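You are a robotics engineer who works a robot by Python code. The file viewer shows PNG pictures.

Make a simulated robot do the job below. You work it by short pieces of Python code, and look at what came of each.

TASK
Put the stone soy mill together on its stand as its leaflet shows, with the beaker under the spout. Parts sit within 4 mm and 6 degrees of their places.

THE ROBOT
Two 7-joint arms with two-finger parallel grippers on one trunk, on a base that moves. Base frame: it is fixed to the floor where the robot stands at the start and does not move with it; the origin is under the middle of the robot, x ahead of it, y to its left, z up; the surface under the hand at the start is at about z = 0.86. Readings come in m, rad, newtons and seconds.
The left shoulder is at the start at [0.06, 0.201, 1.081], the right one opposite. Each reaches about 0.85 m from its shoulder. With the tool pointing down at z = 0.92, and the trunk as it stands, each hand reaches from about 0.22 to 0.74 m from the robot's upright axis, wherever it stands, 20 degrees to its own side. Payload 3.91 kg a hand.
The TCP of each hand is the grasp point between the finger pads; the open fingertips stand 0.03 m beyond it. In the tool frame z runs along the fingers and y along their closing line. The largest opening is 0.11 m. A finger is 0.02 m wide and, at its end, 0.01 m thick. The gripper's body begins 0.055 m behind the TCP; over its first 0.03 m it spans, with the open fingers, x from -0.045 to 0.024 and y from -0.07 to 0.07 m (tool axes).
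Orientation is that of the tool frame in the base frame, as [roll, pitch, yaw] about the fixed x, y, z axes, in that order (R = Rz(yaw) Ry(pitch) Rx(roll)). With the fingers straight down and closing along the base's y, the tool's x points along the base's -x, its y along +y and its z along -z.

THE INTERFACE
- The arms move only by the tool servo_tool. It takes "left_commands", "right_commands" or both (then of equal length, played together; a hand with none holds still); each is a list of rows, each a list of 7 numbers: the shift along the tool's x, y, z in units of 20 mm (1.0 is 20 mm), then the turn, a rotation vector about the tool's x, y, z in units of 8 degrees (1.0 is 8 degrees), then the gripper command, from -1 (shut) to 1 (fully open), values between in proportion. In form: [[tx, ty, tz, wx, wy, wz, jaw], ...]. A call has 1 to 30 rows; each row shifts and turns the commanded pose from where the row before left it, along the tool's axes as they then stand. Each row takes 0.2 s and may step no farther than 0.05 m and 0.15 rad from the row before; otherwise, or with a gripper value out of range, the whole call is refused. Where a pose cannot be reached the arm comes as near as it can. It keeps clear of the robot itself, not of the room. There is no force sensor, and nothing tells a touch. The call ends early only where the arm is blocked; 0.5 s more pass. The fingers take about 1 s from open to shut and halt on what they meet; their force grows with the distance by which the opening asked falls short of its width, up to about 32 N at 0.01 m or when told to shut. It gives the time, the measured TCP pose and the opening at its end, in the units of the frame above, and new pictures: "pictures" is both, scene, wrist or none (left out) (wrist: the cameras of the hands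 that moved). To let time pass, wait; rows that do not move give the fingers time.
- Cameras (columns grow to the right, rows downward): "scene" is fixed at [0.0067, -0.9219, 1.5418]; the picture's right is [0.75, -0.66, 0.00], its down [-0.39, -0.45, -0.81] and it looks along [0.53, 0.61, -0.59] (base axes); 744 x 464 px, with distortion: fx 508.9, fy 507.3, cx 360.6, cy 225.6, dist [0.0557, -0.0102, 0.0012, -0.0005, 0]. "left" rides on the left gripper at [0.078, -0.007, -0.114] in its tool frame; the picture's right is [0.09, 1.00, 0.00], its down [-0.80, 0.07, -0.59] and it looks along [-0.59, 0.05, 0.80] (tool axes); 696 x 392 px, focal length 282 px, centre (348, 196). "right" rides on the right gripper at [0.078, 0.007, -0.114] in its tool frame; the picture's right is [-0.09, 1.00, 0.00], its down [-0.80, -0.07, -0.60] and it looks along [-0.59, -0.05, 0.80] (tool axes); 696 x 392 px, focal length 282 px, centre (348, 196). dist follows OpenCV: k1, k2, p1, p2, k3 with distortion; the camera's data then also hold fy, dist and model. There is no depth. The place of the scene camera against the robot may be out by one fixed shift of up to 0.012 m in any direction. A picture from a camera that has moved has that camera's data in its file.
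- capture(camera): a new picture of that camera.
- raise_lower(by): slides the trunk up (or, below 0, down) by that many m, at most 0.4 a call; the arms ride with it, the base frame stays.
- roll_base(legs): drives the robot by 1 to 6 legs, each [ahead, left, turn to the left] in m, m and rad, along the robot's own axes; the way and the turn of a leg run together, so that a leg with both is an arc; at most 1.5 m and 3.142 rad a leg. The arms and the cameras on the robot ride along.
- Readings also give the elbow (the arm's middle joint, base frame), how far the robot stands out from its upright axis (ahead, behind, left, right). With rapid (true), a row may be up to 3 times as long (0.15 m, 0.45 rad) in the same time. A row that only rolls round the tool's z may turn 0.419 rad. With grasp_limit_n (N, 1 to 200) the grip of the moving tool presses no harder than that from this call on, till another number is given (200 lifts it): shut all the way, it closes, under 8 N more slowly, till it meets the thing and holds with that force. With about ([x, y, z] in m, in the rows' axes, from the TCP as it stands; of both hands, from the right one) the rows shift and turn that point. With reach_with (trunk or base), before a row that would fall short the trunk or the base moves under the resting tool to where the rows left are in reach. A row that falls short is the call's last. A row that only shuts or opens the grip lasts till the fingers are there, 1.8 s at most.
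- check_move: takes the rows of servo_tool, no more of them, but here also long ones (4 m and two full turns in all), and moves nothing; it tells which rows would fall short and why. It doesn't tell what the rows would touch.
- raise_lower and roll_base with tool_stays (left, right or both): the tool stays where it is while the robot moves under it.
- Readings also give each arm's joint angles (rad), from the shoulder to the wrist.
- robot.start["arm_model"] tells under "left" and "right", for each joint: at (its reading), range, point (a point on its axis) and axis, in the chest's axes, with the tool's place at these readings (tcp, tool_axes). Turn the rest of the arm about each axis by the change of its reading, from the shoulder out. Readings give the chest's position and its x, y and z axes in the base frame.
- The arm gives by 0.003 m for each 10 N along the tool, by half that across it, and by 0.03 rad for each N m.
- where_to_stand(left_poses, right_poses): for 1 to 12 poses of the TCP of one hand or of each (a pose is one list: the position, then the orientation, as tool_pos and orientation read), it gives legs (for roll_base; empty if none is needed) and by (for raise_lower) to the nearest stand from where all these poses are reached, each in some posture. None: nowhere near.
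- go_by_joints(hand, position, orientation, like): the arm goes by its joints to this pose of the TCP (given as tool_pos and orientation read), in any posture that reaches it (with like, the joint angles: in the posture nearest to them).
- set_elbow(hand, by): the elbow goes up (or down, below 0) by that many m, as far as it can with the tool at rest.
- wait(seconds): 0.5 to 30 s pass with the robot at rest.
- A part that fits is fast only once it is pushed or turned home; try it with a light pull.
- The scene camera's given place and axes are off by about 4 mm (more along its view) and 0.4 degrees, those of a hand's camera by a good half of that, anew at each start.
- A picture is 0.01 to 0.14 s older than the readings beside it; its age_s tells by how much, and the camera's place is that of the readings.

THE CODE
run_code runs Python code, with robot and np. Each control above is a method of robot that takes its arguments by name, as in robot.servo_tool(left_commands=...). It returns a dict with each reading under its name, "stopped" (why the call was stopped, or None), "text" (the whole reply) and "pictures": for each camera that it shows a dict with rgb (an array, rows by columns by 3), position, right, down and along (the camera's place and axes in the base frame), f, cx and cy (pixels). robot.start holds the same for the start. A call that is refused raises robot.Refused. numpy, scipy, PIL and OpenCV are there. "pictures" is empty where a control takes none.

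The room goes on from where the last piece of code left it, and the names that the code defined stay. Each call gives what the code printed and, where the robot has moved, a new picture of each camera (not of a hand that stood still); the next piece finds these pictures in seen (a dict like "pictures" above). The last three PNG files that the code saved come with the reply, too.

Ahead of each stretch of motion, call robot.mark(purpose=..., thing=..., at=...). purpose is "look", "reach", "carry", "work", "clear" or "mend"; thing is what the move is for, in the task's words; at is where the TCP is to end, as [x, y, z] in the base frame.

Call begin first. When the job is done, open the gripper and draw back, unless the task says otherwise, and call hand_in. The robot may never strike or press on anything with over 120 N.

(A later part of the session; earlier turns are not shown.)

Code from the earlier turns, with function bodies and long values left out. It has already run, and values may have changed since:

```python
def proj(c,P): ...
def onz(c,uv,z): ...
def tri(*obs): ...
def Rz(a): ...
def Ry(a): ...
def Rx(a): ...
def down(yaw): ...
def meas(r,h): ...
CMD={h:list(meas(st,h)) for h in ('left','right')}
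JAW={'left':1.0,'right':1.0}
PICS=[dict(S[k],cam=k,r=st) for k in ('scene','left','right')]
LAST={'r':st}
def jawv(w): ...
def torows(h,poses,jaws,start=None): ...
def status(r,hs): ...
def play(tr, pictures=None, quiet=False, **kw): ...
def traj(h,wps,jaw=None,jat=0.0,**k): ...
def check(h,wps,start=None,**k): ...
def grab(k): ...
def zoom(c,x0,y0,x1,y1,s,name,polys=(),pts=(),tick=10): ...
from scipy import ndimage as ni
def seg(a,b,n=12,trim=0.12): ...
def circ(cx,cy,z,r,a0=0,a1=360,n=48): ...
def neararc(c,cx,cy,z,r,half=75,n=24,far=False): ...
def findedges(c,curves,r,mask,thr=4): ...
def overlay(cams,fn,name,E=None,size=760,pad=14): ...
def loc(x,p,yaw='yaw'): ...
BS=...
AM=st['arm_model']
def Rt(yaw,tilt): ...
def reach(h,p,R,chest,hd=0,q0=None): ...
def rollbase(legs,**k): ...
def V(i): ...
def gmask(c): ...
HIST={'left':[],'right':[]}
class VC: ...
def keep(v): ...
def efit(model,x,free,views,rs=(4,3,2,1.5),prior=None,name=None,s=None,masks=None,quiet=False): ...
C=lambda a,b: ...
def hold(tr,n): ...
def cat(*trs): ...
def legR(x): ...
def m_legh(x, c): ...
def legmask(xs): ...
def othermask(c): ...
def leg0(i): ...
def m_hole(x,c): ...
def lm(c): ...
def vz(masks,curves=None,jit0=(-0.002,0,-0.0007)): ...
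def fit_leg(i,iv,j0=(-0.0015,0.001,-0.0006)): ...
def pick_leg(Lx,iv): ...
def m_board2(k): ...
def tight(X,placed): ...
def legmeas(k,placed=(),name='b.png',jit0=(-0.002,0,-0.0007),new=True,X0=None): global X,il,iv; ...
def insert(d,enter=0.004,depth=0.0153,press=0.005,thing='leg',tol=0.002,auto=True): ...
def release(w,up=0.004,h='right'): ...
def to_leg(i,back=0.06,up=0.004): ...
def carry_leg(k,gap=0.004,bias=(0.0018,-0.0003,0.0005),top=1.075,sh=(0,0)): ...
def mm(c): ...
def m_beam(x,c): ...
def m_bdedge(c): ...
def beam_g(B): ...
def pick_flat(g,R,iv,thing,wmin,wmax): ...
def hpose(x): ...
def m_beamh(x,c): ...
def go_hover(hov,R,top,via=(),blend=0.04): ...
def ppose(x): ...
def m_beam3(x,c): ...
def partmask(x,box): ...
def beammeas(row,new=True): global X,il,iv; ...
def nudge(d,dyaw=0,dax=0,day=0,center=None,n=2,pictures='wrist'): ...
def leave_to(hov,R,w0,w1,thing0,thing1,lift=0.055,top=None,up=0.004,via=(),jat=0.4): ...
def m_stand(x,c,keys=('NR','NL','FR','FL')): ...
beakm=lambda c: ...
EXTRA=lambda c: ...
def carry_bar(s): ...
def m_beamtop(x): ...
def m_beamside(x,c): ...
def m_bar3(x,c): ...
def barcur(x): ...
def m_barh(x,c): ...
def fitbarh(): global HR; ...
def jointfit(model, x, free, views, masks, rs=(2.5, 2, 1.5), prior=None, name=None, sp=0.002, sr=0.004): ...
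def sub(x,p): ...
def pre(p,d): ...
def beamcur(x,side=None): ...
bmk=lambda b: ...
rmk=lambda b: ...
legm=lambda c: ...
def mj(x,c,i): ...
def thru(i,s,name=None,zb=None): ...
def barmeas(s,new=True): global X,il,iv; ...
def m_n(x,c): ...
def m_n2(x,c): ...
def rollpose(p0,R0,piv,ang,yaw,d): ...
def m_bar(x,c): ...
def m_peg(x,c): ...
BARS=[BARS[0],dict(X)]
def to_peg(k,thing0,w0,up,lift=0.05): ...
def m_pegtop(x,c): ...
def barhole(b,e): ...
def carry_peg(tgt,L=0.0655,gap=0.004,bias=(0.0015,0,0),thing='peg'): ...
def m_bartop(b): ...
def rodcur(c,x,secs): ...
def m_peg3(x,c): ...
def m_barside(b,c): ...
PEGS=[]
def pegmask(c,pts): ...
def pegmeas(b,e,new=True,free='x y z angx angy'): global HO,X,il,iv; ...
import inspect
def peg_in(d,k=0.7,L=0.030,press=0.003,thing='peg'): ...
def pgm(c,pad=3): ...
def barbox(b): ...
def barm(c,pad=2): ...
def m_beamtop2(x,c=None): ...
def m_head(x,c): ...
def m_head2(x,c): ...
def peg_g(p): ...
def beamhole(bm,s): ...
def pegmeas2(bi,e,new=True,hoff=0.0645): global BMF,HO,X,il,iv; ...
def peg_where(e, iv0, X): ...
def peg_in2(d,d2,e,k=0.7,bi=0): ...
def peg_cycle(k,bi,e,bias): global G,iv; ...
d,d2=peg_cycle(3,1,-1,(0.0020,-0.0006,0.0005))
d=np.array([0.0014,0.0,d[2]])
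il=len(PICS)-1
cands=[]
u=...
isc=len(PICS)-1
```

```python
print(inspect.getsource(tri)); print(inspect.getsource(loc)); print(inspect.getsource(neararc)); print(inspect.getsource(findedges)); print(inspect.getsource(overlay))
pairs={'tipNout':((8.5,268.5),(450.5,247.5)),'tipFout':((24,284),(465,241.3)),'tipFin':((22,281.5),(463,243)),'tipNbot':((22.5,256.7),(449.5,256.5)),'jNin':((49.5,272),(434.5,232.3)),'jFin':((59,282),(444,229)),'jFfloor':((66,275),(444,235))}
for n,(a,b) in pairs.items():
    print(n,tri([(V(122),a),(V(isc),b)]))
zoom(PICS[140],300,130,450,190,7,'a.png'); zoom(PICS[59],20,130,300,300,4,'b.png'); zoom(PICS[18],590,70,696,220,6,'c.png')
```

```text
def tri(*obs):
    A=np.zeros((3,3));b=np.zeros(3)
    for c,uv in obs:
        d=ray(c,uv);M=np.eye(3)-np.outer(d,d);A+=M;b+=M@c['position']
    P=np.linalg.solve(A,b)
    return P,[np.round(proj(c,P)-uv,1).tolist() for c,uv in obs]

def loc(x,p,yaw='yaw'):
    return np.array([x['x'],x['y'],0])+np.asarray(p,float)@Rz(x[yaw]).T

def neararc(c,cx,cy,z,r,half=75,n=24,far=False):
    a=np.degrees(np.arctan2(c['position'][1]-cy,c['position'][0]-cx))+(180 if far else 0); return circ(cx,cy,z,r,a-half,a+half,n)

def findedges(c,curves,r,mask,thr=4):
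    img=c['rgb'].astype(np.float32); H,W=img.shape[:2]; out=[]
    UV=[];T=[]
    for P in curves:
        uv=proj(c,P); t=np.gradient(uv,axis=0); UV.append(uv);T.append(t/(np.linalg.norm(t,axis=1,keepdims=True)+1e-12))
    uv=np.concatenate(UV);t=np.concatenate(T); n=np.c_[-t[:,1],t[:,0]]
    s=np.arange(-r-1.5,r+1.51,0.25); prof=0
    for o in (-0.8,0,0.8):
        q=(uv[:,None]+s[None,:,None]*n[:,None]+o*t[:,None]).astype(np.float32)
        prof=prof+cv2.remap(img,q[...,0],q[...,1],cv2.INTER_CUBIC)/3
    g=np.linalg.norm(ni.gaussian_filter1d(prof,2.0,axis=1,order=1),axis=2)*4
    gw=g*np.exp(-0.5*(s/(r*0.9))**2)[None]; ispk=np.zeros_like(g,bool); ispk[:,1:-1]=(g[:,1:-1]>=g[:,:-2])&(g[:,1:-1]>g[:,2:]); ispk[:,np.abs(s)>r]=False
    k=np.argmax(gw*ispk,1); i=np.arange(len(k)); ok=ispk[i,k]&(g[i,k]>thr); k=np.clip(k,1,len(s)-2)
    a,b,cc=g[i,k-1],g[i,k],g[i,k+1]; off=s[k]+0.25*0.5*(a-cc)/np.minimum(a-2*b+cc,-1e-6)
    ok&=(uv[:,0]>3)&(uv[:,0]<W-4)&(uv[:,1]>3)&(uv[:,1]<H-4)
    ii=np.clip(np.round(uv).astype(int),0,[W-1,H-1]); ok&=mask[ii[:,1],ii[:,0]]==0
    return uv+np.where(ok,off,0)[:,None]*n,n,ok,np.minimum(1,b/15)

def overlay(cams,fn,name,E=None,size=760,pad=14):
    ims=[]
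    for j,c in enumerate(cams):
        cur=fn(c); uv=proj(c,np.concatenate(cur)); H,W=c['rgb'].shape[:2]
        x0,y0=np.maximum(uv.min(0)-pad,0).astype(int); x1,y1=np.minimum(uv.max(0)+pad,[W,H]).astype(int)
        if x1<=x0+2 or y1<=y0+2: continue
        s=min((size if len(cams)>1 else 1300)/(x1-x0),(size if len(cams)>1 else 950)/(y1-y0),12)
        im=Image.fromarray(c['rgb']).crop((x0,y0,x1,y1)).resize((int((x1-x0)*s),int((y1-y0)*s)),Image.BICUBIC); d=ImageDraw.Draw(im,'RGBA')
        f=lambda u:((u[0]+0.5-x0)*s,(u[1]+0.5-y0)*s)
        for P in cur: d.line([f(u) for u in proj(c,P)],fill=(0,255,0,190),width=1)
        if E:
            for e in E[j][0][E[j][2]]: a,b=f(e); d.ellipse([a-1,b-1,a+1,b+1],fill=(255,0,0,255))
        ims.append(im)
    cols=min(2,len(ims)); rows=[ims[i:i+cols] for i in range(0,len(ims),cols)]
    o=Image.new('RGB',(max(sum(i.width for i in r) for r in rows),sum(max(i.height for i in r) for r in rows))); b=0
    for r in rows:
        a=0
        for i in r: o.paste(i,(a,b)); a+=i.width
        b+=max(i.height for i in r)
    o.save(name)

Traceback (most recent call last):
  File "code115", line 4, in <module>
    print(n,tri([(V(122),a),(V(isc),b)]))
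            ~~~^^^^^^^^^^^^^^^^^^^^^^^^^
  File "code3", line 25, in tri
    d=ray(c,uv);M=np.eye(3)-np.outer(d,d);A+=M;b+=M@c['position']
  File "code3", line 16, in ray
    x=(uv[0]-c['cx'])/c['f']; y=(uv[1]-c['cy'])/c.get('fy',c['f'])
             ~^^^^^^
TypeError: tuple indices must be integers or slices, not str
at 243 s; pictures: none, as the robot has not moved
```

```python
for n,(a,b) in pairs.items():
    print(n,tri((V(122),np.array(a)),(V(isc),np.array(b))))
zoom(PICS[140],300,130,450,190,7,'a.png'); zoom(PICS[59],20,130,300,300,4,'b.png'); zoom(PICS[18],590,70,696,220,6,'c.png')
```

```text
tipNout (array([ 0.6357, -0.4633,  0.9212]), [[-0.1, 0.9], [-0.4, 0.6]])
tipFout (array([ 0.6708, -0.4697,  0.9221]), [[-0.1, 0.8], [-0.3, 0.5]])
tipFin (array([ 0.6656, -0.4695,  0.9209]), [[-0.1, 0.6], [-0.2, 0.4]])
tipNbot (array([ 0.6357, -0.4636,  0.8986]), [[-0.1, 0.9], [-0.4, 0.6]])
jNin (array([ 0.651 , -0.4089,  0.9207]), [[0.0, -0.0], [0.0, -0.0]])
jFin (array([ 0.6746, -0.4135,  0.9204]), [[0.0, -0.2], [0.1, -0.1]])
jFfloor (array([ 0.6753, -0.415 ,  0.9059]), [[0.0, -0.5], [0.2, -0.3]])
at 243 s; pictures: a.png, b.png, c.png
```

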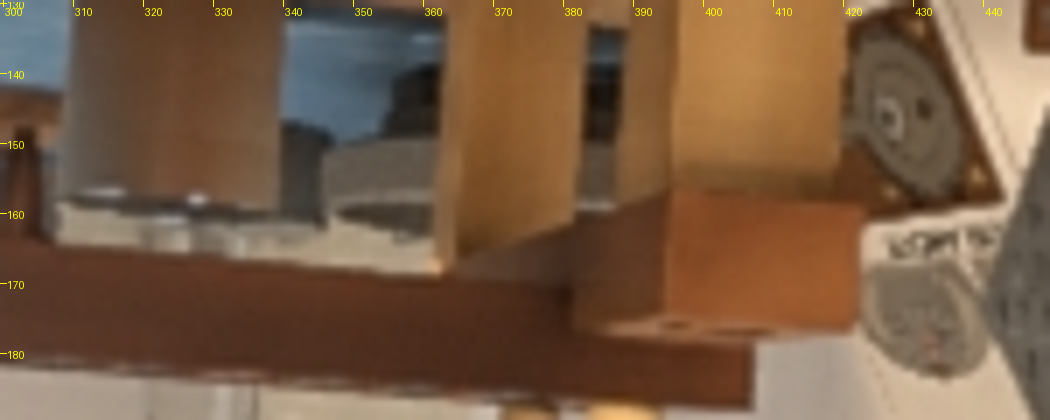

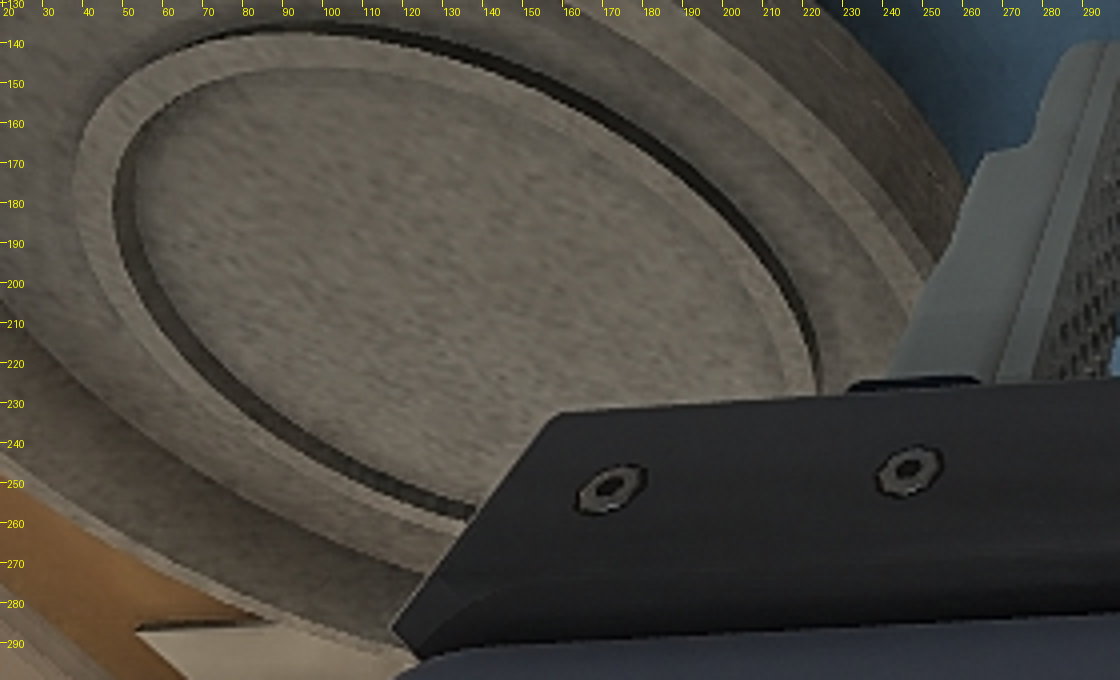

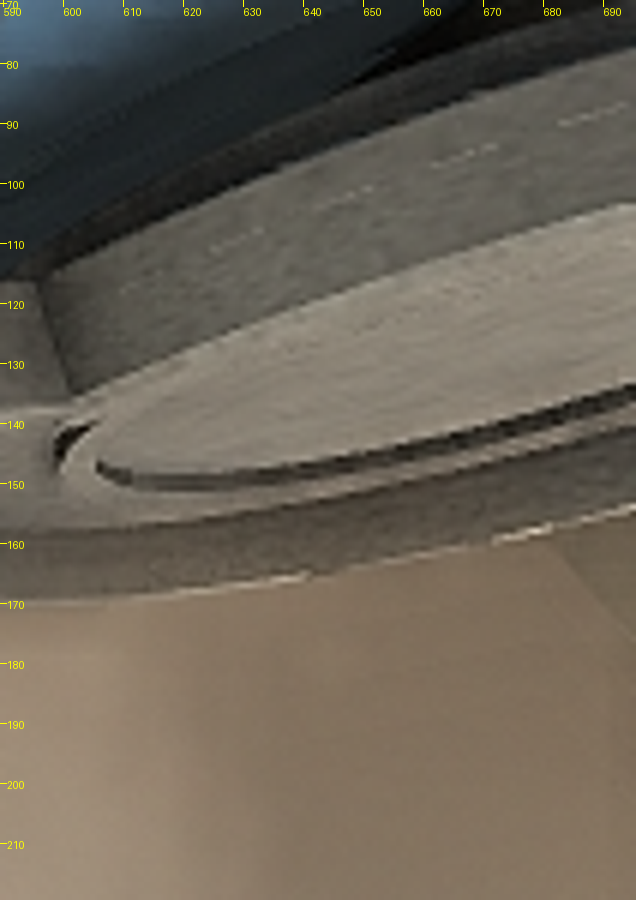

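```python
def bpose(x): return np.array([x['x'],x['y'],x['z']]),Rz(x['yaw'])@Rx(x.get('angx',0))@Ry(x.get('angy',0))
# local frame: origin at rim-top centre, spout along -y
def bas_curves(x):
    Ro,Ri,r1,r2,sw,si,L=[x[k] for k in 'Ro Ri r1 r2 sw si L'.split()]; zb,zf,zr=-x['hb'],-x['hf'],-x['hf']+x['hr']
    ao=np.degrees(np.arcsin(sw/2/Ro))+2; ai=np.degrees(np.arcsin(si/2/Ri))+2; yo=-np.sqrt(Ro**2-sw**2/4); yi=-np.sqrt(Ri**2-si**2/4)
    o=[circ(0,0,0,Ro,-90+ao,270-ao,100),circ(0,0,0,Ri,-90+ai,270-ai,100),circ(0,0,zb,Ro,-90+ao,270-ao,100),circ(0,0,zf,Ri,-90+ai,270-ai,100),
       circ(0,0,zr,r2,n=80),circ(0,0,zf,r2,n=80),circ(0,0,zr,r1,n=80),circ(0,0,zf,r1,n=80)]
    for s in (1,-1):
        o+=[seg([s*sw/2,yo-0.002,0],[s*sw/2,-L+0.002,0],14),seg([s*si/2,yi-0.002,0],[s*si/2,-L+0.002,0],14),seg([s*sw/2,yo-0.002,zb],[s*sw/2,-L+0.002,zb],14),seg([s*si/2,yi-0.002,zf],[s*si/2,-L+0.002,zf],14),
            seg([s*sw/2,-L,-0.002],[s*sw/2,-L,zb+0.002],8),seg([s*si/2,yi,-0.002],[s*si/2,yi,zf+0.002],6)]
    o+=[seg([-sw/2+0.002,-L,zb],[sw/2-0.002,-L,zb],10),seg([-si/2+0.002,-L,zf],[si/2-0.002,-L,zf],8)]
    return o
def bas_solid(x,P,m=0.0003):
    r=np.hypot(P[...,0],P[...,1]); X_,Y_,Z_=np.abs(P[...,0]),P[...,1],P[...,2]
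    sp=(Y_<0)&(Y_>-x['L']+m); body=((r<x['Ro']-m)|(sp&(X_<x['sw']/2-m)))&(Z_<-m)&(Z_>-x['hb']+m)
    cav=((r<x['Ri']+m)|((Y_<0)&(X_<x['si']/2+m)))&(Z_>-x['hf']-m)
    ring=(r>x['r1']+m)&(r<x['r2']-m)&(Z_<-x['hf']+x['hr']-m)&(Z_>-x['hf']-0.001)
    return (body&~cav)|ring
def vis_model(curves,solid,x0,pose=bpose):
    cache={}
    def model(x,c):
        key=(c['cam'],)+tuple(np.round(c['position'],2)) if False else id(c['rgb'])
        if key not in cache:
            o,R=pose(x0); cl=R.T@(c['position']-o); runs=[]
            for i,P in enumerate(curves(x0)):
                D=cl-P; D/=np.linalg.norm(D,axis=1,keepdims=True); t=np.arange(0.0008,0.2,0.0008)
                v=~solid(x0,P[:,None]+t[None,:,None]*D[:,None]).any(1); v=ni.binary_erosion(v,border_value=1)
                lab,n=ni.label(v)
                runs+=[(i,s[0]) for s in ni.find_objects(lab) if s[0].stop-s[0].start>=3]
            cache[key]=runs
        o,R=pose(x); cu=curves(x); return [o+cu[i][s]@R.T for i,s in cache[key]]
    return model
B0=dict(x=0.6757,y=-0.3335,z=0.921,yaw=-10,angx=0,angy=0,Ro=0.086,Ri=0.080,r1=0.0512,r2=0.056,sw=0.036,si=0.025,L=0.135,hb=0.022,hf=0.015,hr=0.003)
bviews=[isc,122,135,119]
overlay([V(k) for k in bviews],lambda c:vis_model(bas_curves,bas_solid,B0)(B0,c),'a.png')
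```

```text
at 243 s; pictures: a.png
```

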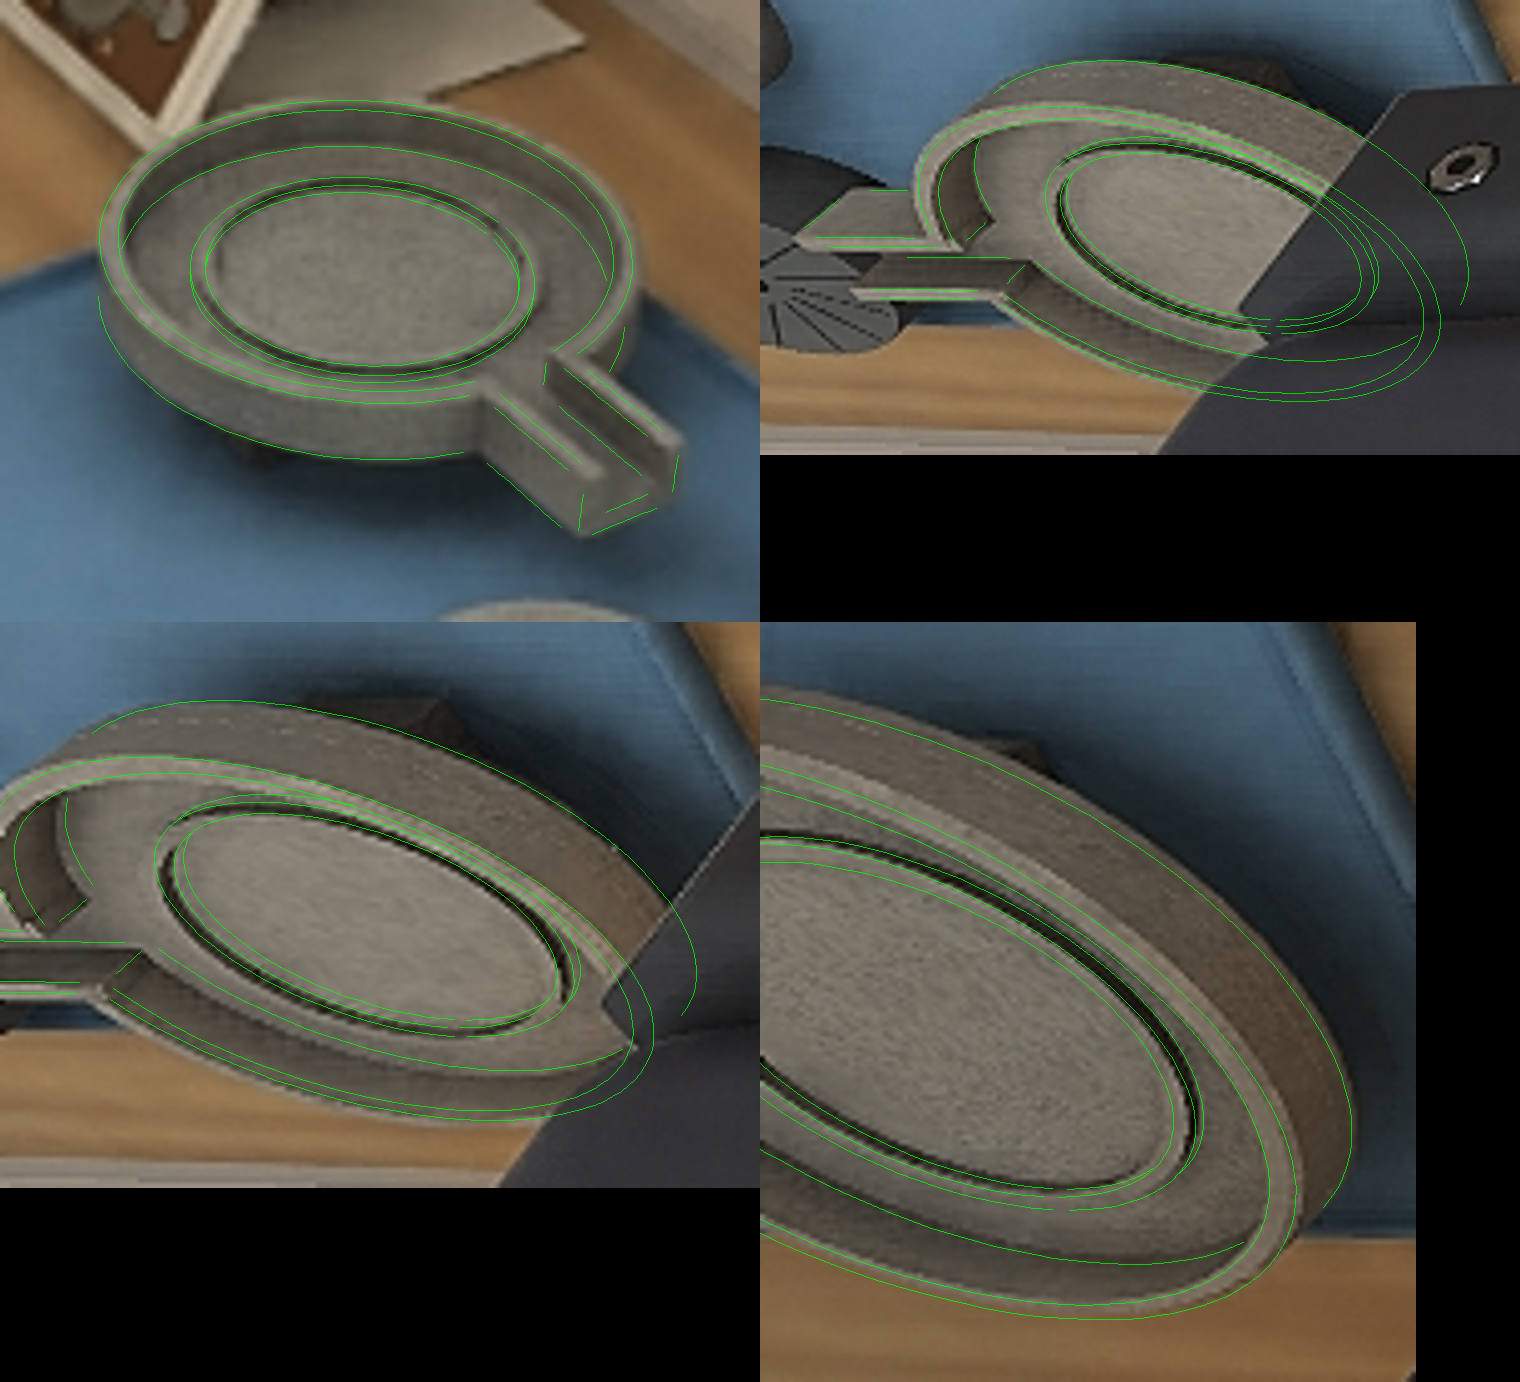

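```python
bv=[isc,122,135,119,59,74,18]
SAVEJ={k:PICS[k].get('jit',None) for k in bv}
B=dict(B0,x=0.6765,y=-0.335)
for it in range(2):
    vm=vis_model(bas_curves,bas_solid,B)
    B=jointfit(lambda x,c,i:[(vm(x,c),None)],B,'x y z yaw' if it==0 else 'x y z yaw Ro Ri r1 r2 sw si L hb hf hr',bv,None,rs=(2,1.5,1.2) if it==0 else (1.5,1.2,1.0),name='a.png',sp=0.001,sr=0.002)
```

```text
view 141 [0. 0. 0.] [ 0. -0.  0.]
 view 122 [-0.4 -1.  -0.3] [-0.02  0.02 -0.11]
 view 135 [-0.5 -0.8  1.1] [-0.03  0.05 -0.09]
 view 119 [-1.4 -0.1  0.4] [ 0.06 -0.01 -0.12]
 view 59 [-0.4 -0.2  1.8] [-0.04  0.09 -0.15]
 view 74 [-0.1 -1.4  1. ] [ 0.07 -0.18 -0.06]
 view 18 [1.4 1.5 0. ] [-0.1   0.33  0.21]
x=0.6759(0.29) y=-0.3355(0.26) z=0.9224(0.28) yaw=-10.0088(0.07) | n [635, 88, 126, 302, 210, 158, 318] mad [0.43, 0.45, 0.35, 0.35, 0.41, 0.25, 0.3]
 view 141 [ 0. -0.  0.] [ 0. -0. -0.]
 view 122 [-0.2  0.1 -0. ] [-0.01  0.05 -0.06]
 view 135 [-0.3  0.3  0.2] [-0.09  0.05 -0.02]
 view 119 [-1.2  2.3 -0.6] [-0.05 -0.22 -0.08]
 view 59 [ 0.6 -0.1  0.7] [ 0.19 -0.11 -0.23]
 view 74 [-1.5 -1.3  2.9] [ 0.02 -0.07 -0.06]
 view 18 [ 0.6  1.8 -0. ] [-0.13  0.33  0.09]
x=0.6773(0.36) y=-0.3345(0.32) z=0.9216(0.33) yaw=-9.8085(0.07) Ro=0.0870(0.11) Ri=0.0810(0.10) r1=0.0523(0.07) r2=0.0557(0.08) sw=0.0376(0.19) si=0.0230(0.22) L=0.1344(0.24) hb=0.0218(0.08) hf=0.0155(0.07) hr=0.0035(0.06) | n [634, 87, 123, 297, 222, 158, 332] mad [0.31, 0.35, 0.31, 0.22, 0.26, 0.34, 0.31]
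at 243 s; pictures: none, as the robot has not moved
```

```python
for k,v in SAVEJ.items():
    if v is not None and k in (122,135,119): PICS[k]['jit']=v
print(LAST['r']['text']); print(robot.start['text'][:1500])
zoom(PICS[isc],0,230,400,464,3,'a.png',tick=20)
zoom(PICS[0],0,230,400,464,3,'b.png',tick=20)
```

```text
clock: 243.2
left_tool_pos: [0.5405, 0.3561, 1.0145]
left_orientation: [-3.139, 0.945, 1.607]
left_opening: 0.1102
left_joint angles: [1.051, 0.817, 0.953, 1.374, -0.056, 1.344, -1.766]
left_elbow: [0.2321, 0.5321, 1.2258]
right_tool_pos: [0.4663, 0.1421, 1.0455]
right_orientation: [3.141, -0.003, 3.066]
right_opening: 0.0126
right_joint angles: [-0.784, 0.763, -0.051, 1.44, -0.234, 1.19, 0.932]
right_elbow: [0.2775, -0.0778, 1.3659]
right joints allow a turn about the tool's z of: [2.967, -4.363]
trunk travel left (down, up): [-0.525, 0.065]
robot x, y, heading: [0.0487, 0.0508, -0.002]
stands out: [0.559, 0.287, 0.554, 0.298]
chest position: [0.0536, 0.0521, 1.0804]
chest axes: [[1.0, -0.0017, -0.0014], [0.0017, 1.0, -0.0014], [0.0014, 0.0014, 1.0]]
clock: 0.0
left_tool_pos: [0.3773, -0.0166, 1.1505]
left_orientation: [3.141, -0.002, 3.141]
left_opening: 0.1102
left_joint angles: [-0.787, 0.447, -0.044, 1.52, -0.239, 1.422, 0.81]
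left_elbow: [0.1603, 0.207, 1.4022]
right_tool_pos: [0.3314, -0.3935, 1.1118]
right_orientation: [3.139, -0.002, -3.141]
right_opening: 0.11
right_joint angles: [0.339, -0.059, -0.009, 1.791, -0.34, 1.302, -0.274]
right_elbow: [0.0411, -0.3111, 1.4017]
trunk travel left (down, up): [-0.525, 0.065]
robot x, y, heading: [0.0024, -0.0001, 0.001]
stands out: [0.43, 0.287, 0.298, 0.463]
chest position: [0.0002, -0.0009, 1.0799]
chest axes: [[1.0, 0.0, -0.0012], [0.0, 1.0, 0.0008], [0.0012, -0.0008, 1.0]]
at 243 s; pictures: a.png, b.png
```

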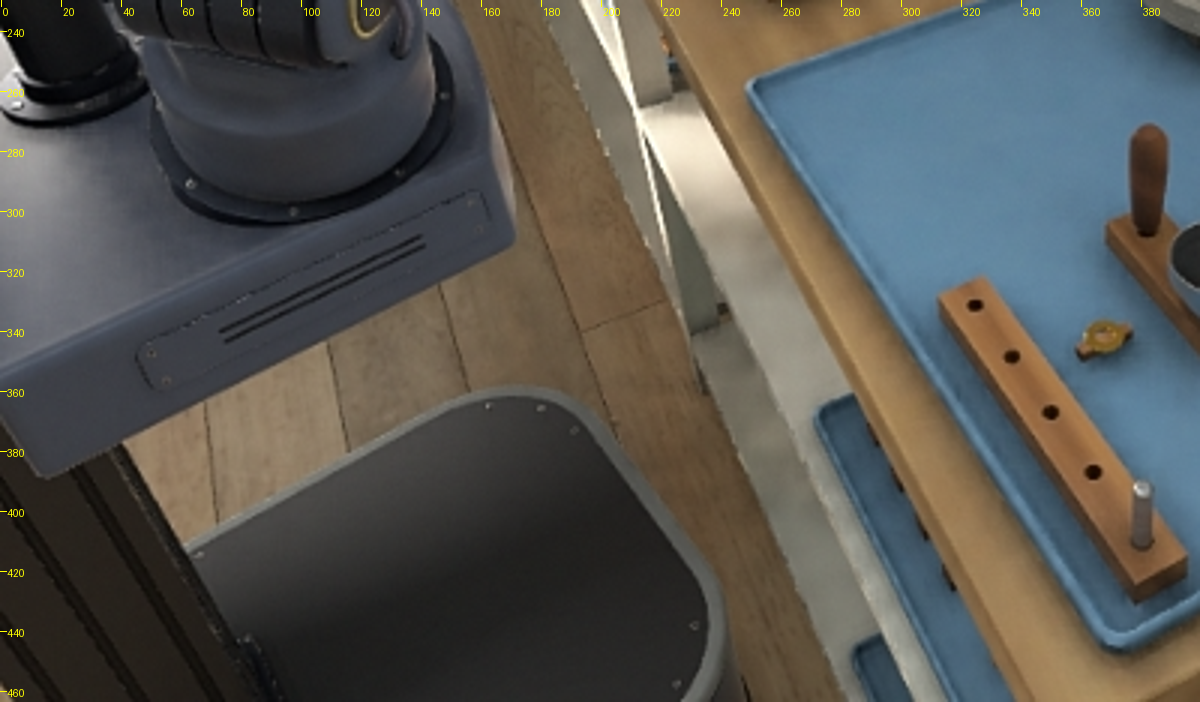

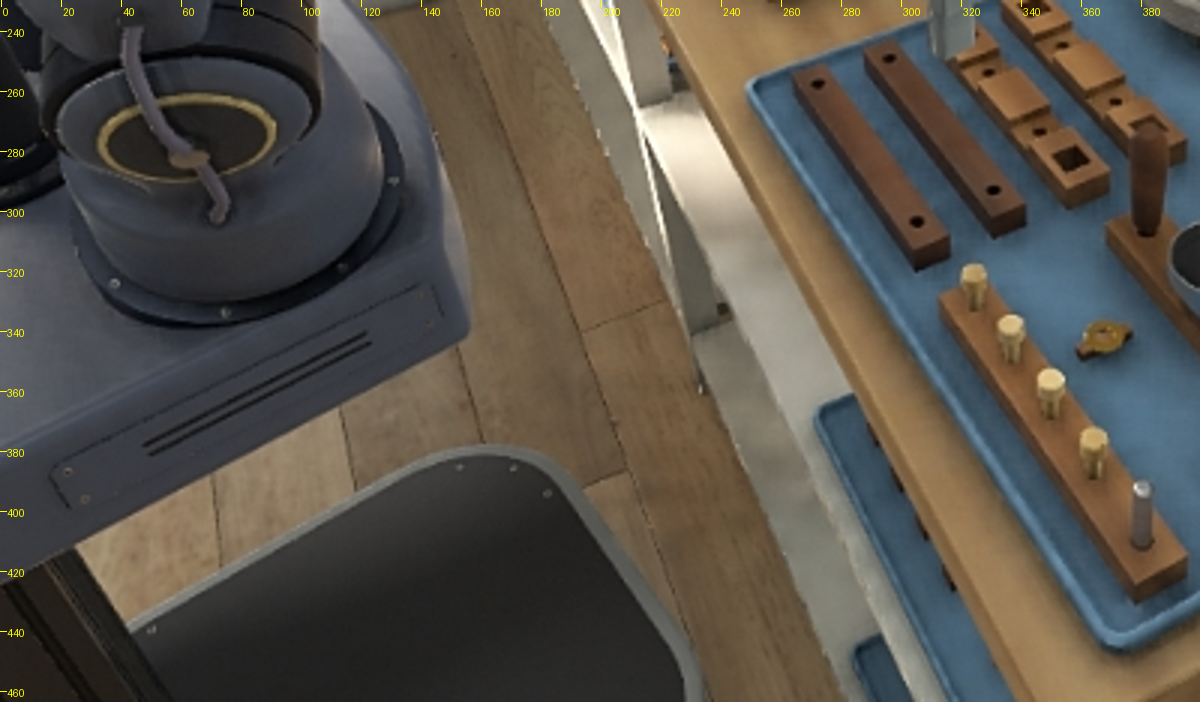

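```python
c=V(isc)
for z in (0.15,0.2,0.25,0.3,0.35):
    print(z,[ (onz(c,np.array(u_),z)[:2]-[0.051,0.051]).round(3).tolist() for u_ in [(100,391),(150,364.5),(205,380),(232,414),(240.5,432),(238,460)]])
nn=np.array([np.cos(np.radians(-12.1)),np.sin(np.radians(-12.1)),0]); ee=np.array([-nn[1],nn[0],0]); E0=np.array([0.358,0,0])
def bloc(x,p): o,R=bpose(x); return o+R@np.array(p,float)
BT=dict(B,x=0.5378,y=0.1007,z=1.0074+0.0396,yaw=-4.35)
def grips(x,tl=0):
    gl=bloc(x,[0,0.084,0.019]); gr=bloc(x,[0,-0.114,0.004])
    return (gl,Rt(x['yaw'],tl)),(gr,down(x['yaw']+90))
ql=np.array([0.2,0.8,0,1.3,0,1.0,0]); qr_=np.array([-0.2,0.8,0,1.3,0,1.0,-1.4])
for nb,eb,hd in [(-0.29,-0.22,-12),(-0.28,-0.22,-12),(-0.28,-0.26,-12),(-0.29,-0.32,-12)]:
    ch=E0+nb*nn+eb*ee+[0,0,1.08]; print('stand',nb,eb,ch.round(3))
    for nm,x in (('pick',B),('place',dict(BT,z=BT['z']+0.03))):
        (gl,Rl),(gr,Rr)=grips(x)
        print('  ',nm,'L',reach('left',gl,Rl,ch,hd,ql),'R',reach('right',gr,Rr,ch,hd,qr_))
print(AM['left']['range'])
```

```text
0.15 [[-0.012, 0.32], [0.145, 0.316], [0.252, 0.139], [0.256, -0.029], [0.246, -0.098], [0.198, -0.168]]
0.2 [[-0.013, 0.274], [0.138, 0.27], [0.241, 0.098], [0.245, -0.063], [0.235, -0.13], [0.189, -0.197]]
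0.25 [[-0.014, 0.227], [0.131, 0.223], [0.231, 0.058], [0.235, -0.097], [0.225, -0.161], [0.18, -0.226]]
0.3 [[-0.016, 0.18], [0.124, 0.177], [0.22, 0.018], [0.224, -0.131], [0.214, -0.193], [0.172, -0.256]]
0.35 [[-0.017, 0.133], [0.118, 0.13], [0.209, -0.022], [0.213, -0.166], [0.204, -0.225], [0.163, -0.285]]
stand -0.29 -0.22 [ 0.028 -0.154  1.08 ]
   pick L (array([-0.31,  1.35, -0.15,  0.44, -0.19,  1.45,  0.34]), np.float64(0.0), np.float64(0.634)) R (array([-0.14,  1.24, -0.17,  0.59, -0.19,  1.35, -1.48]), np.float64(0.0), np.float64(0.622))
   place L (array([ 0.27,  0.28, -0.13,  1.41, -0.3 ,  1.33, -0.21]), np.float64(0.0), np.float64(0.496)) R (array([-0.9 ,  1.28, -0.1 ,  0.47, -0.13,  1.66, -0.84]), np.float64(0.0), np.float64(0.632))
stand -0.28 -0.22 [ 0.038 -0.156  1.08 ]
   pick L (array([-0.32,  1.3 , -0.15,  0.56, -0.19,  1.39,  0.35]), np.float64(0.0), np.float64(0.625)) R (array([-0.15,  1.19, -0.18,  0.69, -0.19,  1.3 , -1.47]), np.float64(0.0), np.float64(0.612))
   place L (array([ 0.28,  0.25, -0.13,  1.44, -0.3 ,  1.32, -0.21]), np.float64(0.0), np.float64(0.488)) R (array([-0.92,  1.24, -0.1 ,  0.55, -0.13,  1.62, -0.82]), np.float64(0.0), np.float64(0.626))
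stand -0.28 -0.26 [ 0.03  -0.196  1.08 ]
   pick L (array([-0.27,  1.23, -0.15,  0.65, -0.2 ,  1.34,  0.3 ]), np.float64(0.0), np.float64(0.616)) R (array([-0.21,  1.24, -0.17,  0.65, -0.19,  1.32, -1.41]), np.float64(0.0), np.float64(0.616))
   place L (array([ 0.35,  0.3 , -0.16,  1.35, -0.27,  1.34, -0.32]), np.float64(0.0), np.float64(0.509)) R (array([-0.93,  1.51, -0.1 ,  0.03, -0.11,  1.86, -0.81]), np.float64(4.2), np.float64(0.65))
stand -0.29 -0.32 [ 0.007 -0.252  1.08 ]
   pick L (array([-0.17,  1.2 , -0.15,  0.64, -0.21,  1.35,  0.2 ]), np.float64(0.0), np.float64(0.617)) R (array([-0.28,  1.39, -0.17,  0.4 , -0.18,  1.44, -1.34]), np.float64(0.0), np.float64(0.637))
   place L (array([ 0.46,  0.41, -0.18,  1.12, -0.22,  1.41, -0.47]), np.float64(0.0), np.float64(0.55)) R (array([-0.97,  1.54, -0.05,  0.03, -0.15,  1.77, -0.77]), np.float64(46.8), np.float64(0.65))
[[-2.25147, 2.25147], [-1.46608, 2.05949], [-2.56563, 2.56563], [0.03491, 2.6529], [-2.86234, 2.86234], [-2.00713, 2.00713], [-3.00197, 3.00197]]
at 243 s; pictures: none, as the robot has not moved
```

```python
SB=E0-0.284*nn-0.25*ee; HD=-12.1
fp=lambda z:[SB+Rz(HD)@[a,b,z] for a,b in ((0.245,0.235),(0.245,-0.235),(-0.287,-0.235),(-0.287,0.235),(0.245,0.235))]
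def dens(P,n=20): P=np.array(P); return np.concatenate([np.linspace(a,b,n) for a,b in zip(P[:-1],P[1:])])
def front(c,P): return P[(P-c['position'])@c['along']>0.1]
for k,nm in ((74,'a.png'),(140,'b.png'),(18,'c.png')):
    c=V(k); zoom(c,0,0,696,392,1.6,nm,polys=[p for p in (front(c,dens(fp(0))),front(c,dens(fp(0.25)))) if len(p)>1],tick=50)
print(SB)
```

```text
[ 0.0279 -0.1849  0.    ]
at 243 s; pictures: a.png, b.png, c.png
```

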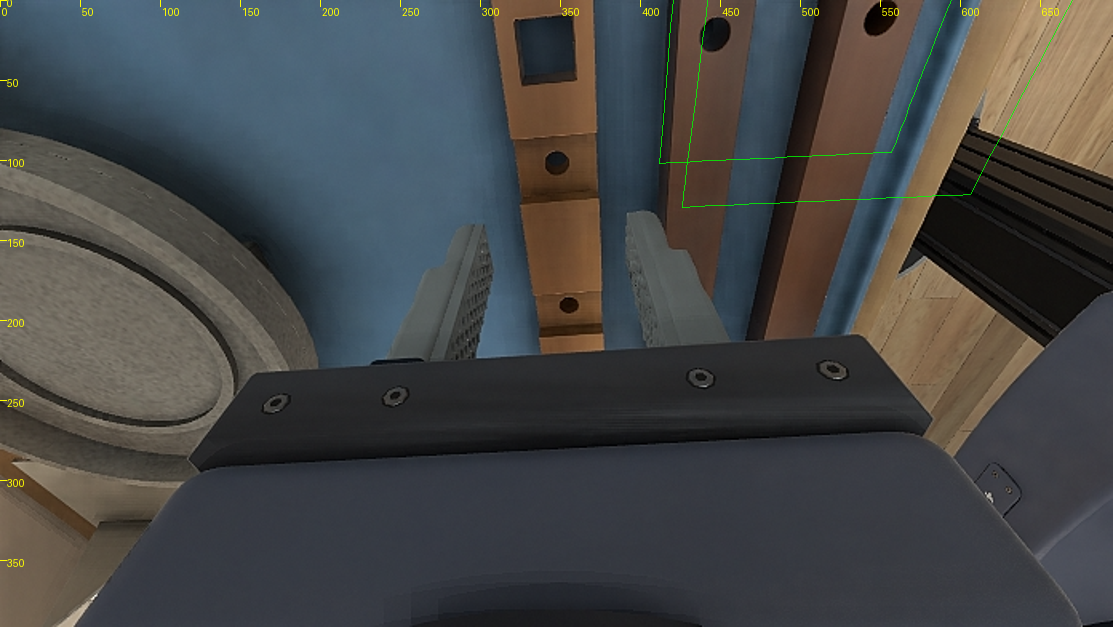

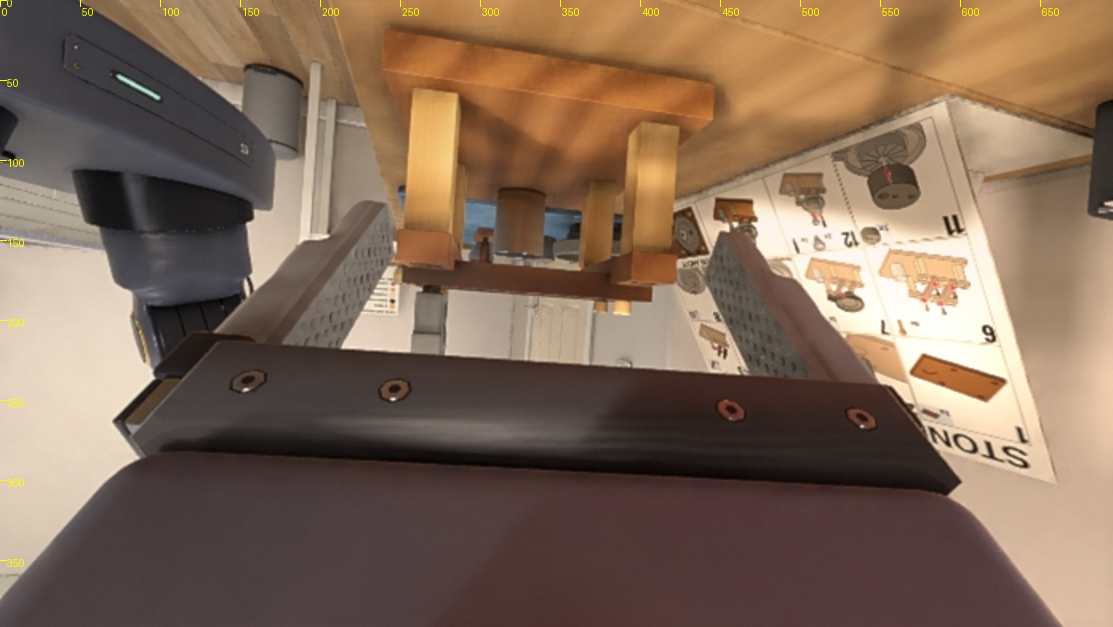

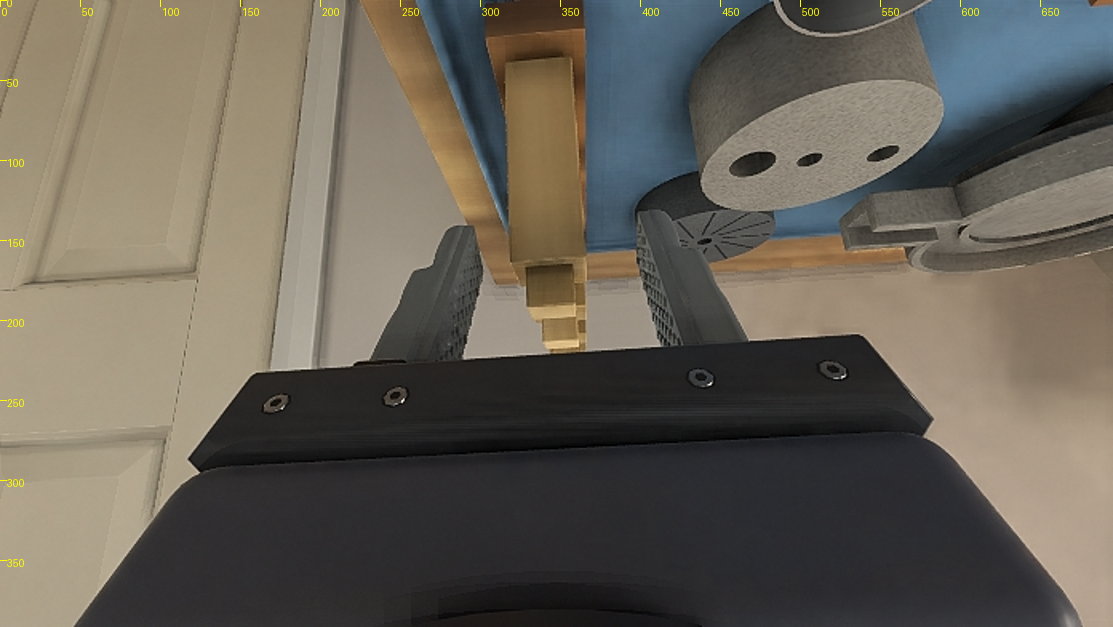

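```python
robot.mark(purpose='clear',thing='peg',at=(CMD['right'][0]+[0,0,0.063]).tolist())
r=release(0.031,0.003); z0=r['chest position'][2]
r=robot.raise_lower(by=0.06); LAST['r']=r; dz=r['chest position'][2]-z0; print(dz,r['stopped'])
for h in CMD: CMD[h][0]=CMD[h][0]+[0,0,dz]; HIST[h]=[]
status(r,CMD)
WL=[(CMD['left'][0]+[0.01,-0.03,0.04],Rt(-88,45)),(np.array([0.60,0.17,1.12]),down(2))]
WR=[(np.array([0.60,-0.07,1.09]),down(92))]
check('left',WL); check('right',WR)
grab('left'); il=len(PICS)-1; grab('right'); iv=len(PICS)-1
zoom(PICS[il],230,90,460,200,5,'a.png')
```

```text
0.06129999999999991 None
left t=245.4 pos [0.5413 0.3553 1.074 ] err mm [-0.4 -0.8 -1.6] rot err deg [ 0.05  0.1  -0.02] open 0.1102 stop None
right t=245.4 pos [0.4659 0.1413 1.1051] err mm [-3.1  0.1 -2.1] rot err deg [0.13 0.51 0.03] open 0.0307 stop None
18 left hand would fall short: row 17, 18 (row 17: the arm would meet the other arm; short by 0.006 m and 0.07 rad; the last pose is in reach with the trunk moved by -0.1 m; with reach_with the robot looks for a place from which the rows are in reach)
16 every row is in reach
at 245 s; pictures: scene, right, left, a.png
```

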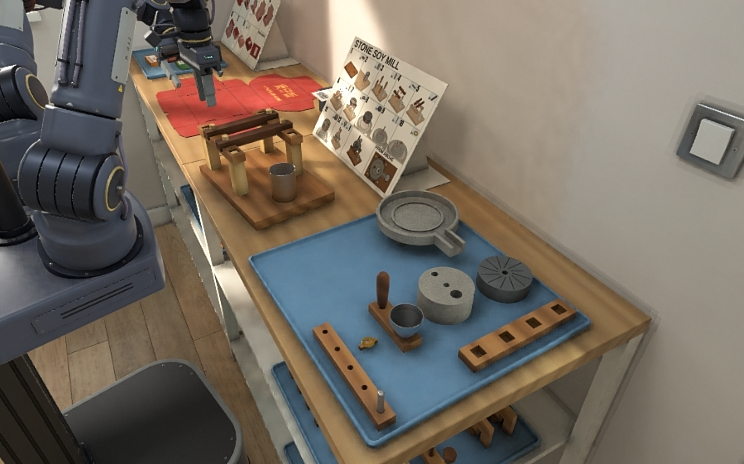

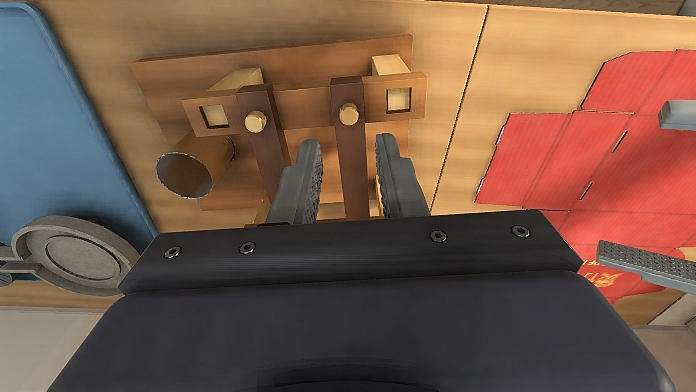

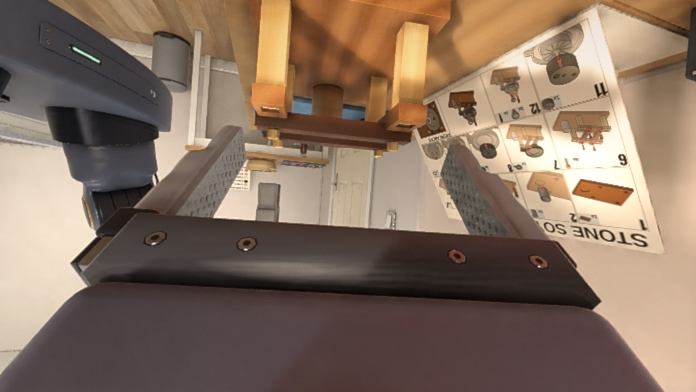

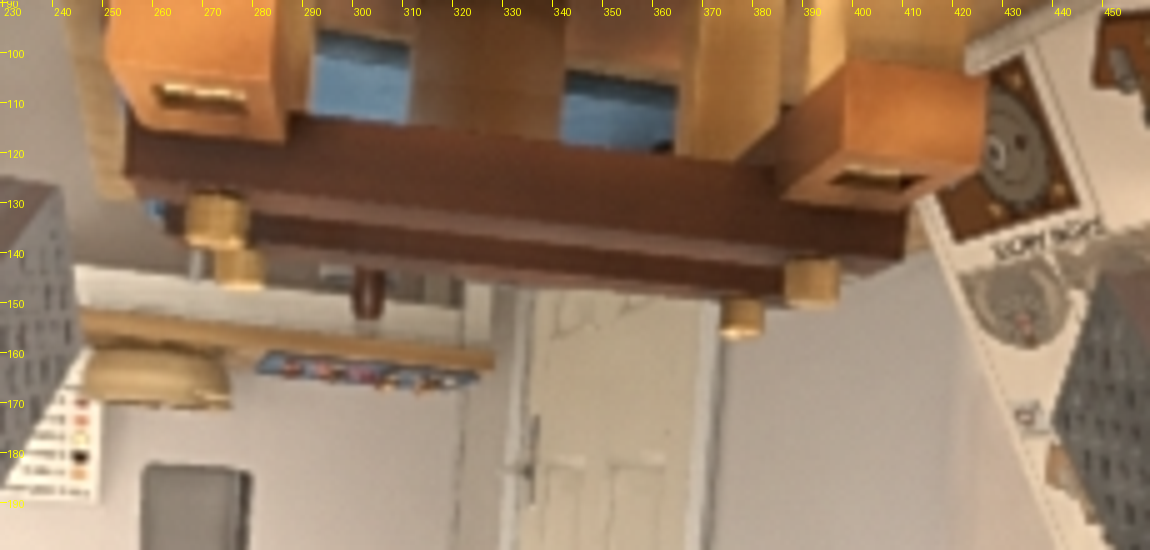

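```python
def check2(tr):
    N=max(len(v[0]) for v in tr.values()); idx=np.arange(N) if N<=30 else np.linspace(0,N-1,30).round().astype(int)
    a={}
    for h,(P,J) in tr.items():
        P=list(P)+[P[-1]]*(N-len(P)); a[h+'_commands']=torows(h,[P[i] for i in idx],[JAW[h]]*len(idx))
    r=robot.check_move(**a); print(N,r['text']); return 'short' not in r['text']
tr={'left':traj('left',WL,jaw=jawv(0.024),jat=0.3,n=20),'right':traj('right',WR,jaw=jawv(0.058),jat=0.3,n=18)}
if check2(tr):
    hl=bloc(B,[0,0.084,0.05])
    robot.mark(purpose='reach',thing='basin',at=bloc(B,[0,-0.114,0.045]).tolist())
    r=play(tr)
    x0,y0,h0=r['robot x, y, heading']; x0,y0=0.0535,0.0525; th=np.radians(HD)
    dv=SB[:2]-[x0,y0]; Vm=np.array([[np.sin(th),-(1-np.cos(th))],[1-np.cos(th),np.sin(th)]])/th; al=np.linalg.solve(Vm,dv); print(al)
    if not r['stopped']:
        r=rollbase([[float(al[0]),float(al[1]),float(th)]]); print(r['text'])
```

```text
20 every row is in reach
left t=250.6 pos [0.5999 0.1692 1.1193] err mm [-0.1 -0.8 -0.7] rot err deg [-0.15 -0.06 -0.08] open 0.0236 stop None
right t=250.6 pos [ 0.5975 -0.0685  1.0866] err mm [-2.5  1.5 -3.4] rot err deg [ 0.06 -0.03 -0.01] open 0.0577 stop None
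[-0.0004 -0.2392]
base [ 0.0242 -0.1757 -0.207 ] None
left t=252.7 pos [ 0.5872 -0.1767  1.1206] err mm [-1.  -5.5  0.6] rot err deg [ 0.03 -0.01 -0.32] open 0.0236 stop None
right t=252.7 pos [ 0.5374 -0.4087  1.0877] err mm [-2.  -2.5 -2.3] rot err deg [ 0.02  0.09 -0.12] open 0.0577 stop None
clock: 252.7
left_tool_pos: [0.5872, -0.1767, 1.1206]
left_orientation: [3.141, 0.0, 2.966]
left_opening: 0.0236
left_joint angles: [-0.131, 0.703, 0.262, 1.26, -0.511, 1.351, 0.531]
left_elbow: [0.352, 0.0205, 1.3947]
right_tool_pos: [0.5374, -0.4087, 1.0877]
right_orientation: [3.14, 0.0, -1.743]
right_opening: 0.0577
right_joint angles: [-0.127, 0.728, 0.225, 1.319, -0.51, 1.26, -1.107]
right_elbow: [0.2498, -0.4938, 1.3851]
trunk travel left (down, up): [-0.585, 0.005]
robot x, y, heading: [0.0242, -0.1757, -0.207]
stands out: [0.604, 0.287, 0.339, 0.336]
chest position: [0.0292, -0.1803, 1.141]
chest axes: [[0.9784, -0.2068, -0.0025], [0.2068, 0.9784, 0.0004], [0.0023, -0.0009, 1.0]]
at 253 s; pictures: scene, right, left
```

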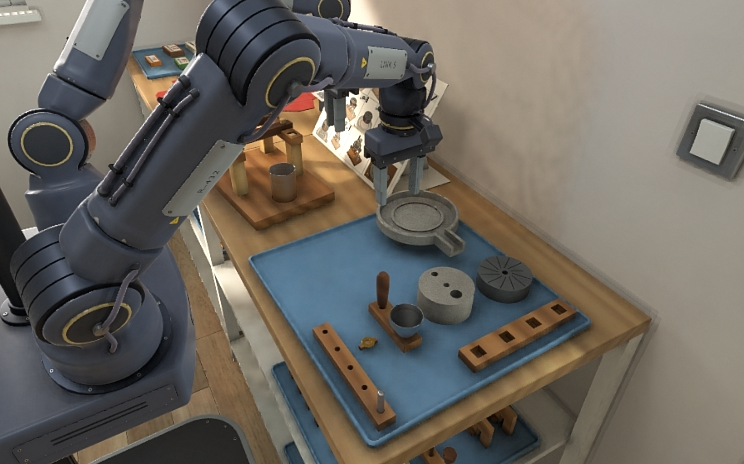

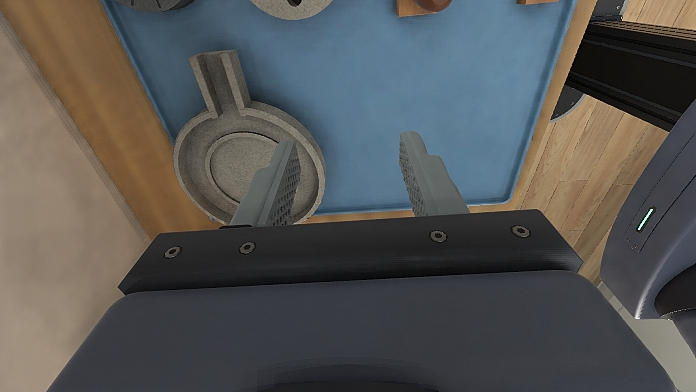

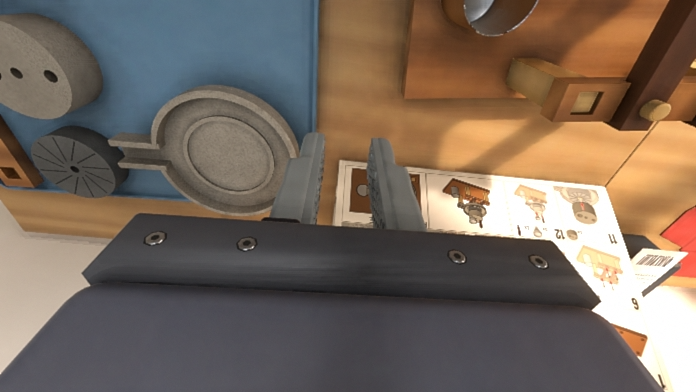

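```python
def resync(r,errs,dh):
    for h in CMD:
        p,R=meas(r,h); CMD[h]=[p-Rz(dh)@np.array(errs[h])*1e-3,R]; HIST[h]=[]
def flat(R):
    y=np.degrees(np.arctan2(-R[1,0],-R[0,0])); return down(y),y
resync(r,{'left':[-0.1,-0.8,-0.7],'right':[-2,1,-2.5]},-11.85)
for h in CMD: CMD[h][1],y=flat(CMD[h][1]); print(h,CMD[h][0],y)
grab('left'); il=len(PICS)-1; grab('right'); iv=len(PICS)-1
for k in (il,iv):
    vm=vis_model(bas_curves,bas_solid,B)
    b=efit(vm,B,'x y z yaw',[k],rs=(4,3,2,1.5),name='a.png' if k==il else 'b.png')
b=efit(vis_model(bas_curves,bas_solid,B),B,'x y z yaw Ro Ri r1 r2 sw si L hb hf hr',[il,iv],rs=(2,1.5))
(gl,Rl),(gr,Rr)=grips(B)
tr={'left':traj('left',[(gl+[0,0,0.07],Rl),(gl+[0,0,0.03],Rl)],n=10),'right':traj('right',[(gr+[0,0,0.085],Rr),(gr+[0,0,0.045],Rr)],n=10)}
check2(tr)
tr2={'left':traj('left',[(gl+[0,0,0.07],Rl),(gl,Rl)],n=10),'right':traj('right',[(gr+[0,0,0.085],Rr),(gr,Rr)],n=10)}; check2(tr2)
```

```text
left [ 0.5875 -0.1759  1.1213] -10.060717964197824
right [ 0.5392 -0.4101  1.0902] 80.13345630869752
x=0.6760(0.10) y=-0.3333(0.16) z=0.9247(0.23) yaw=-10.0426(0.06) | n [490] mad [0.47]
x=0.6762(0.11) y=-0.3340(0.08) z=0.9228(0.19) yaw=-9.9249(0.04) | n [435] mad [0.43]
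x=0.6763(0.04) y=-0.3343(0.04) z=0.9241(0.13) yaw=-10.2687(0.03) Ro=0.0874(0.06) Ri=0.0803(0.06) r1=0.0507(0.05) r2=0.0556(0.04) sw=0.0370(0.13) si=0.0226(0.12) L=0.1340(0.08) hb=0.0225(0.20) hf=0.0146(0.15) hr=0.0044(0.13) | n [507, 437] mad [0.19, 0.18]
10 every row is in reach
10 every row is in reach
at 253 s; pictures: scene, a.png, b.png
```

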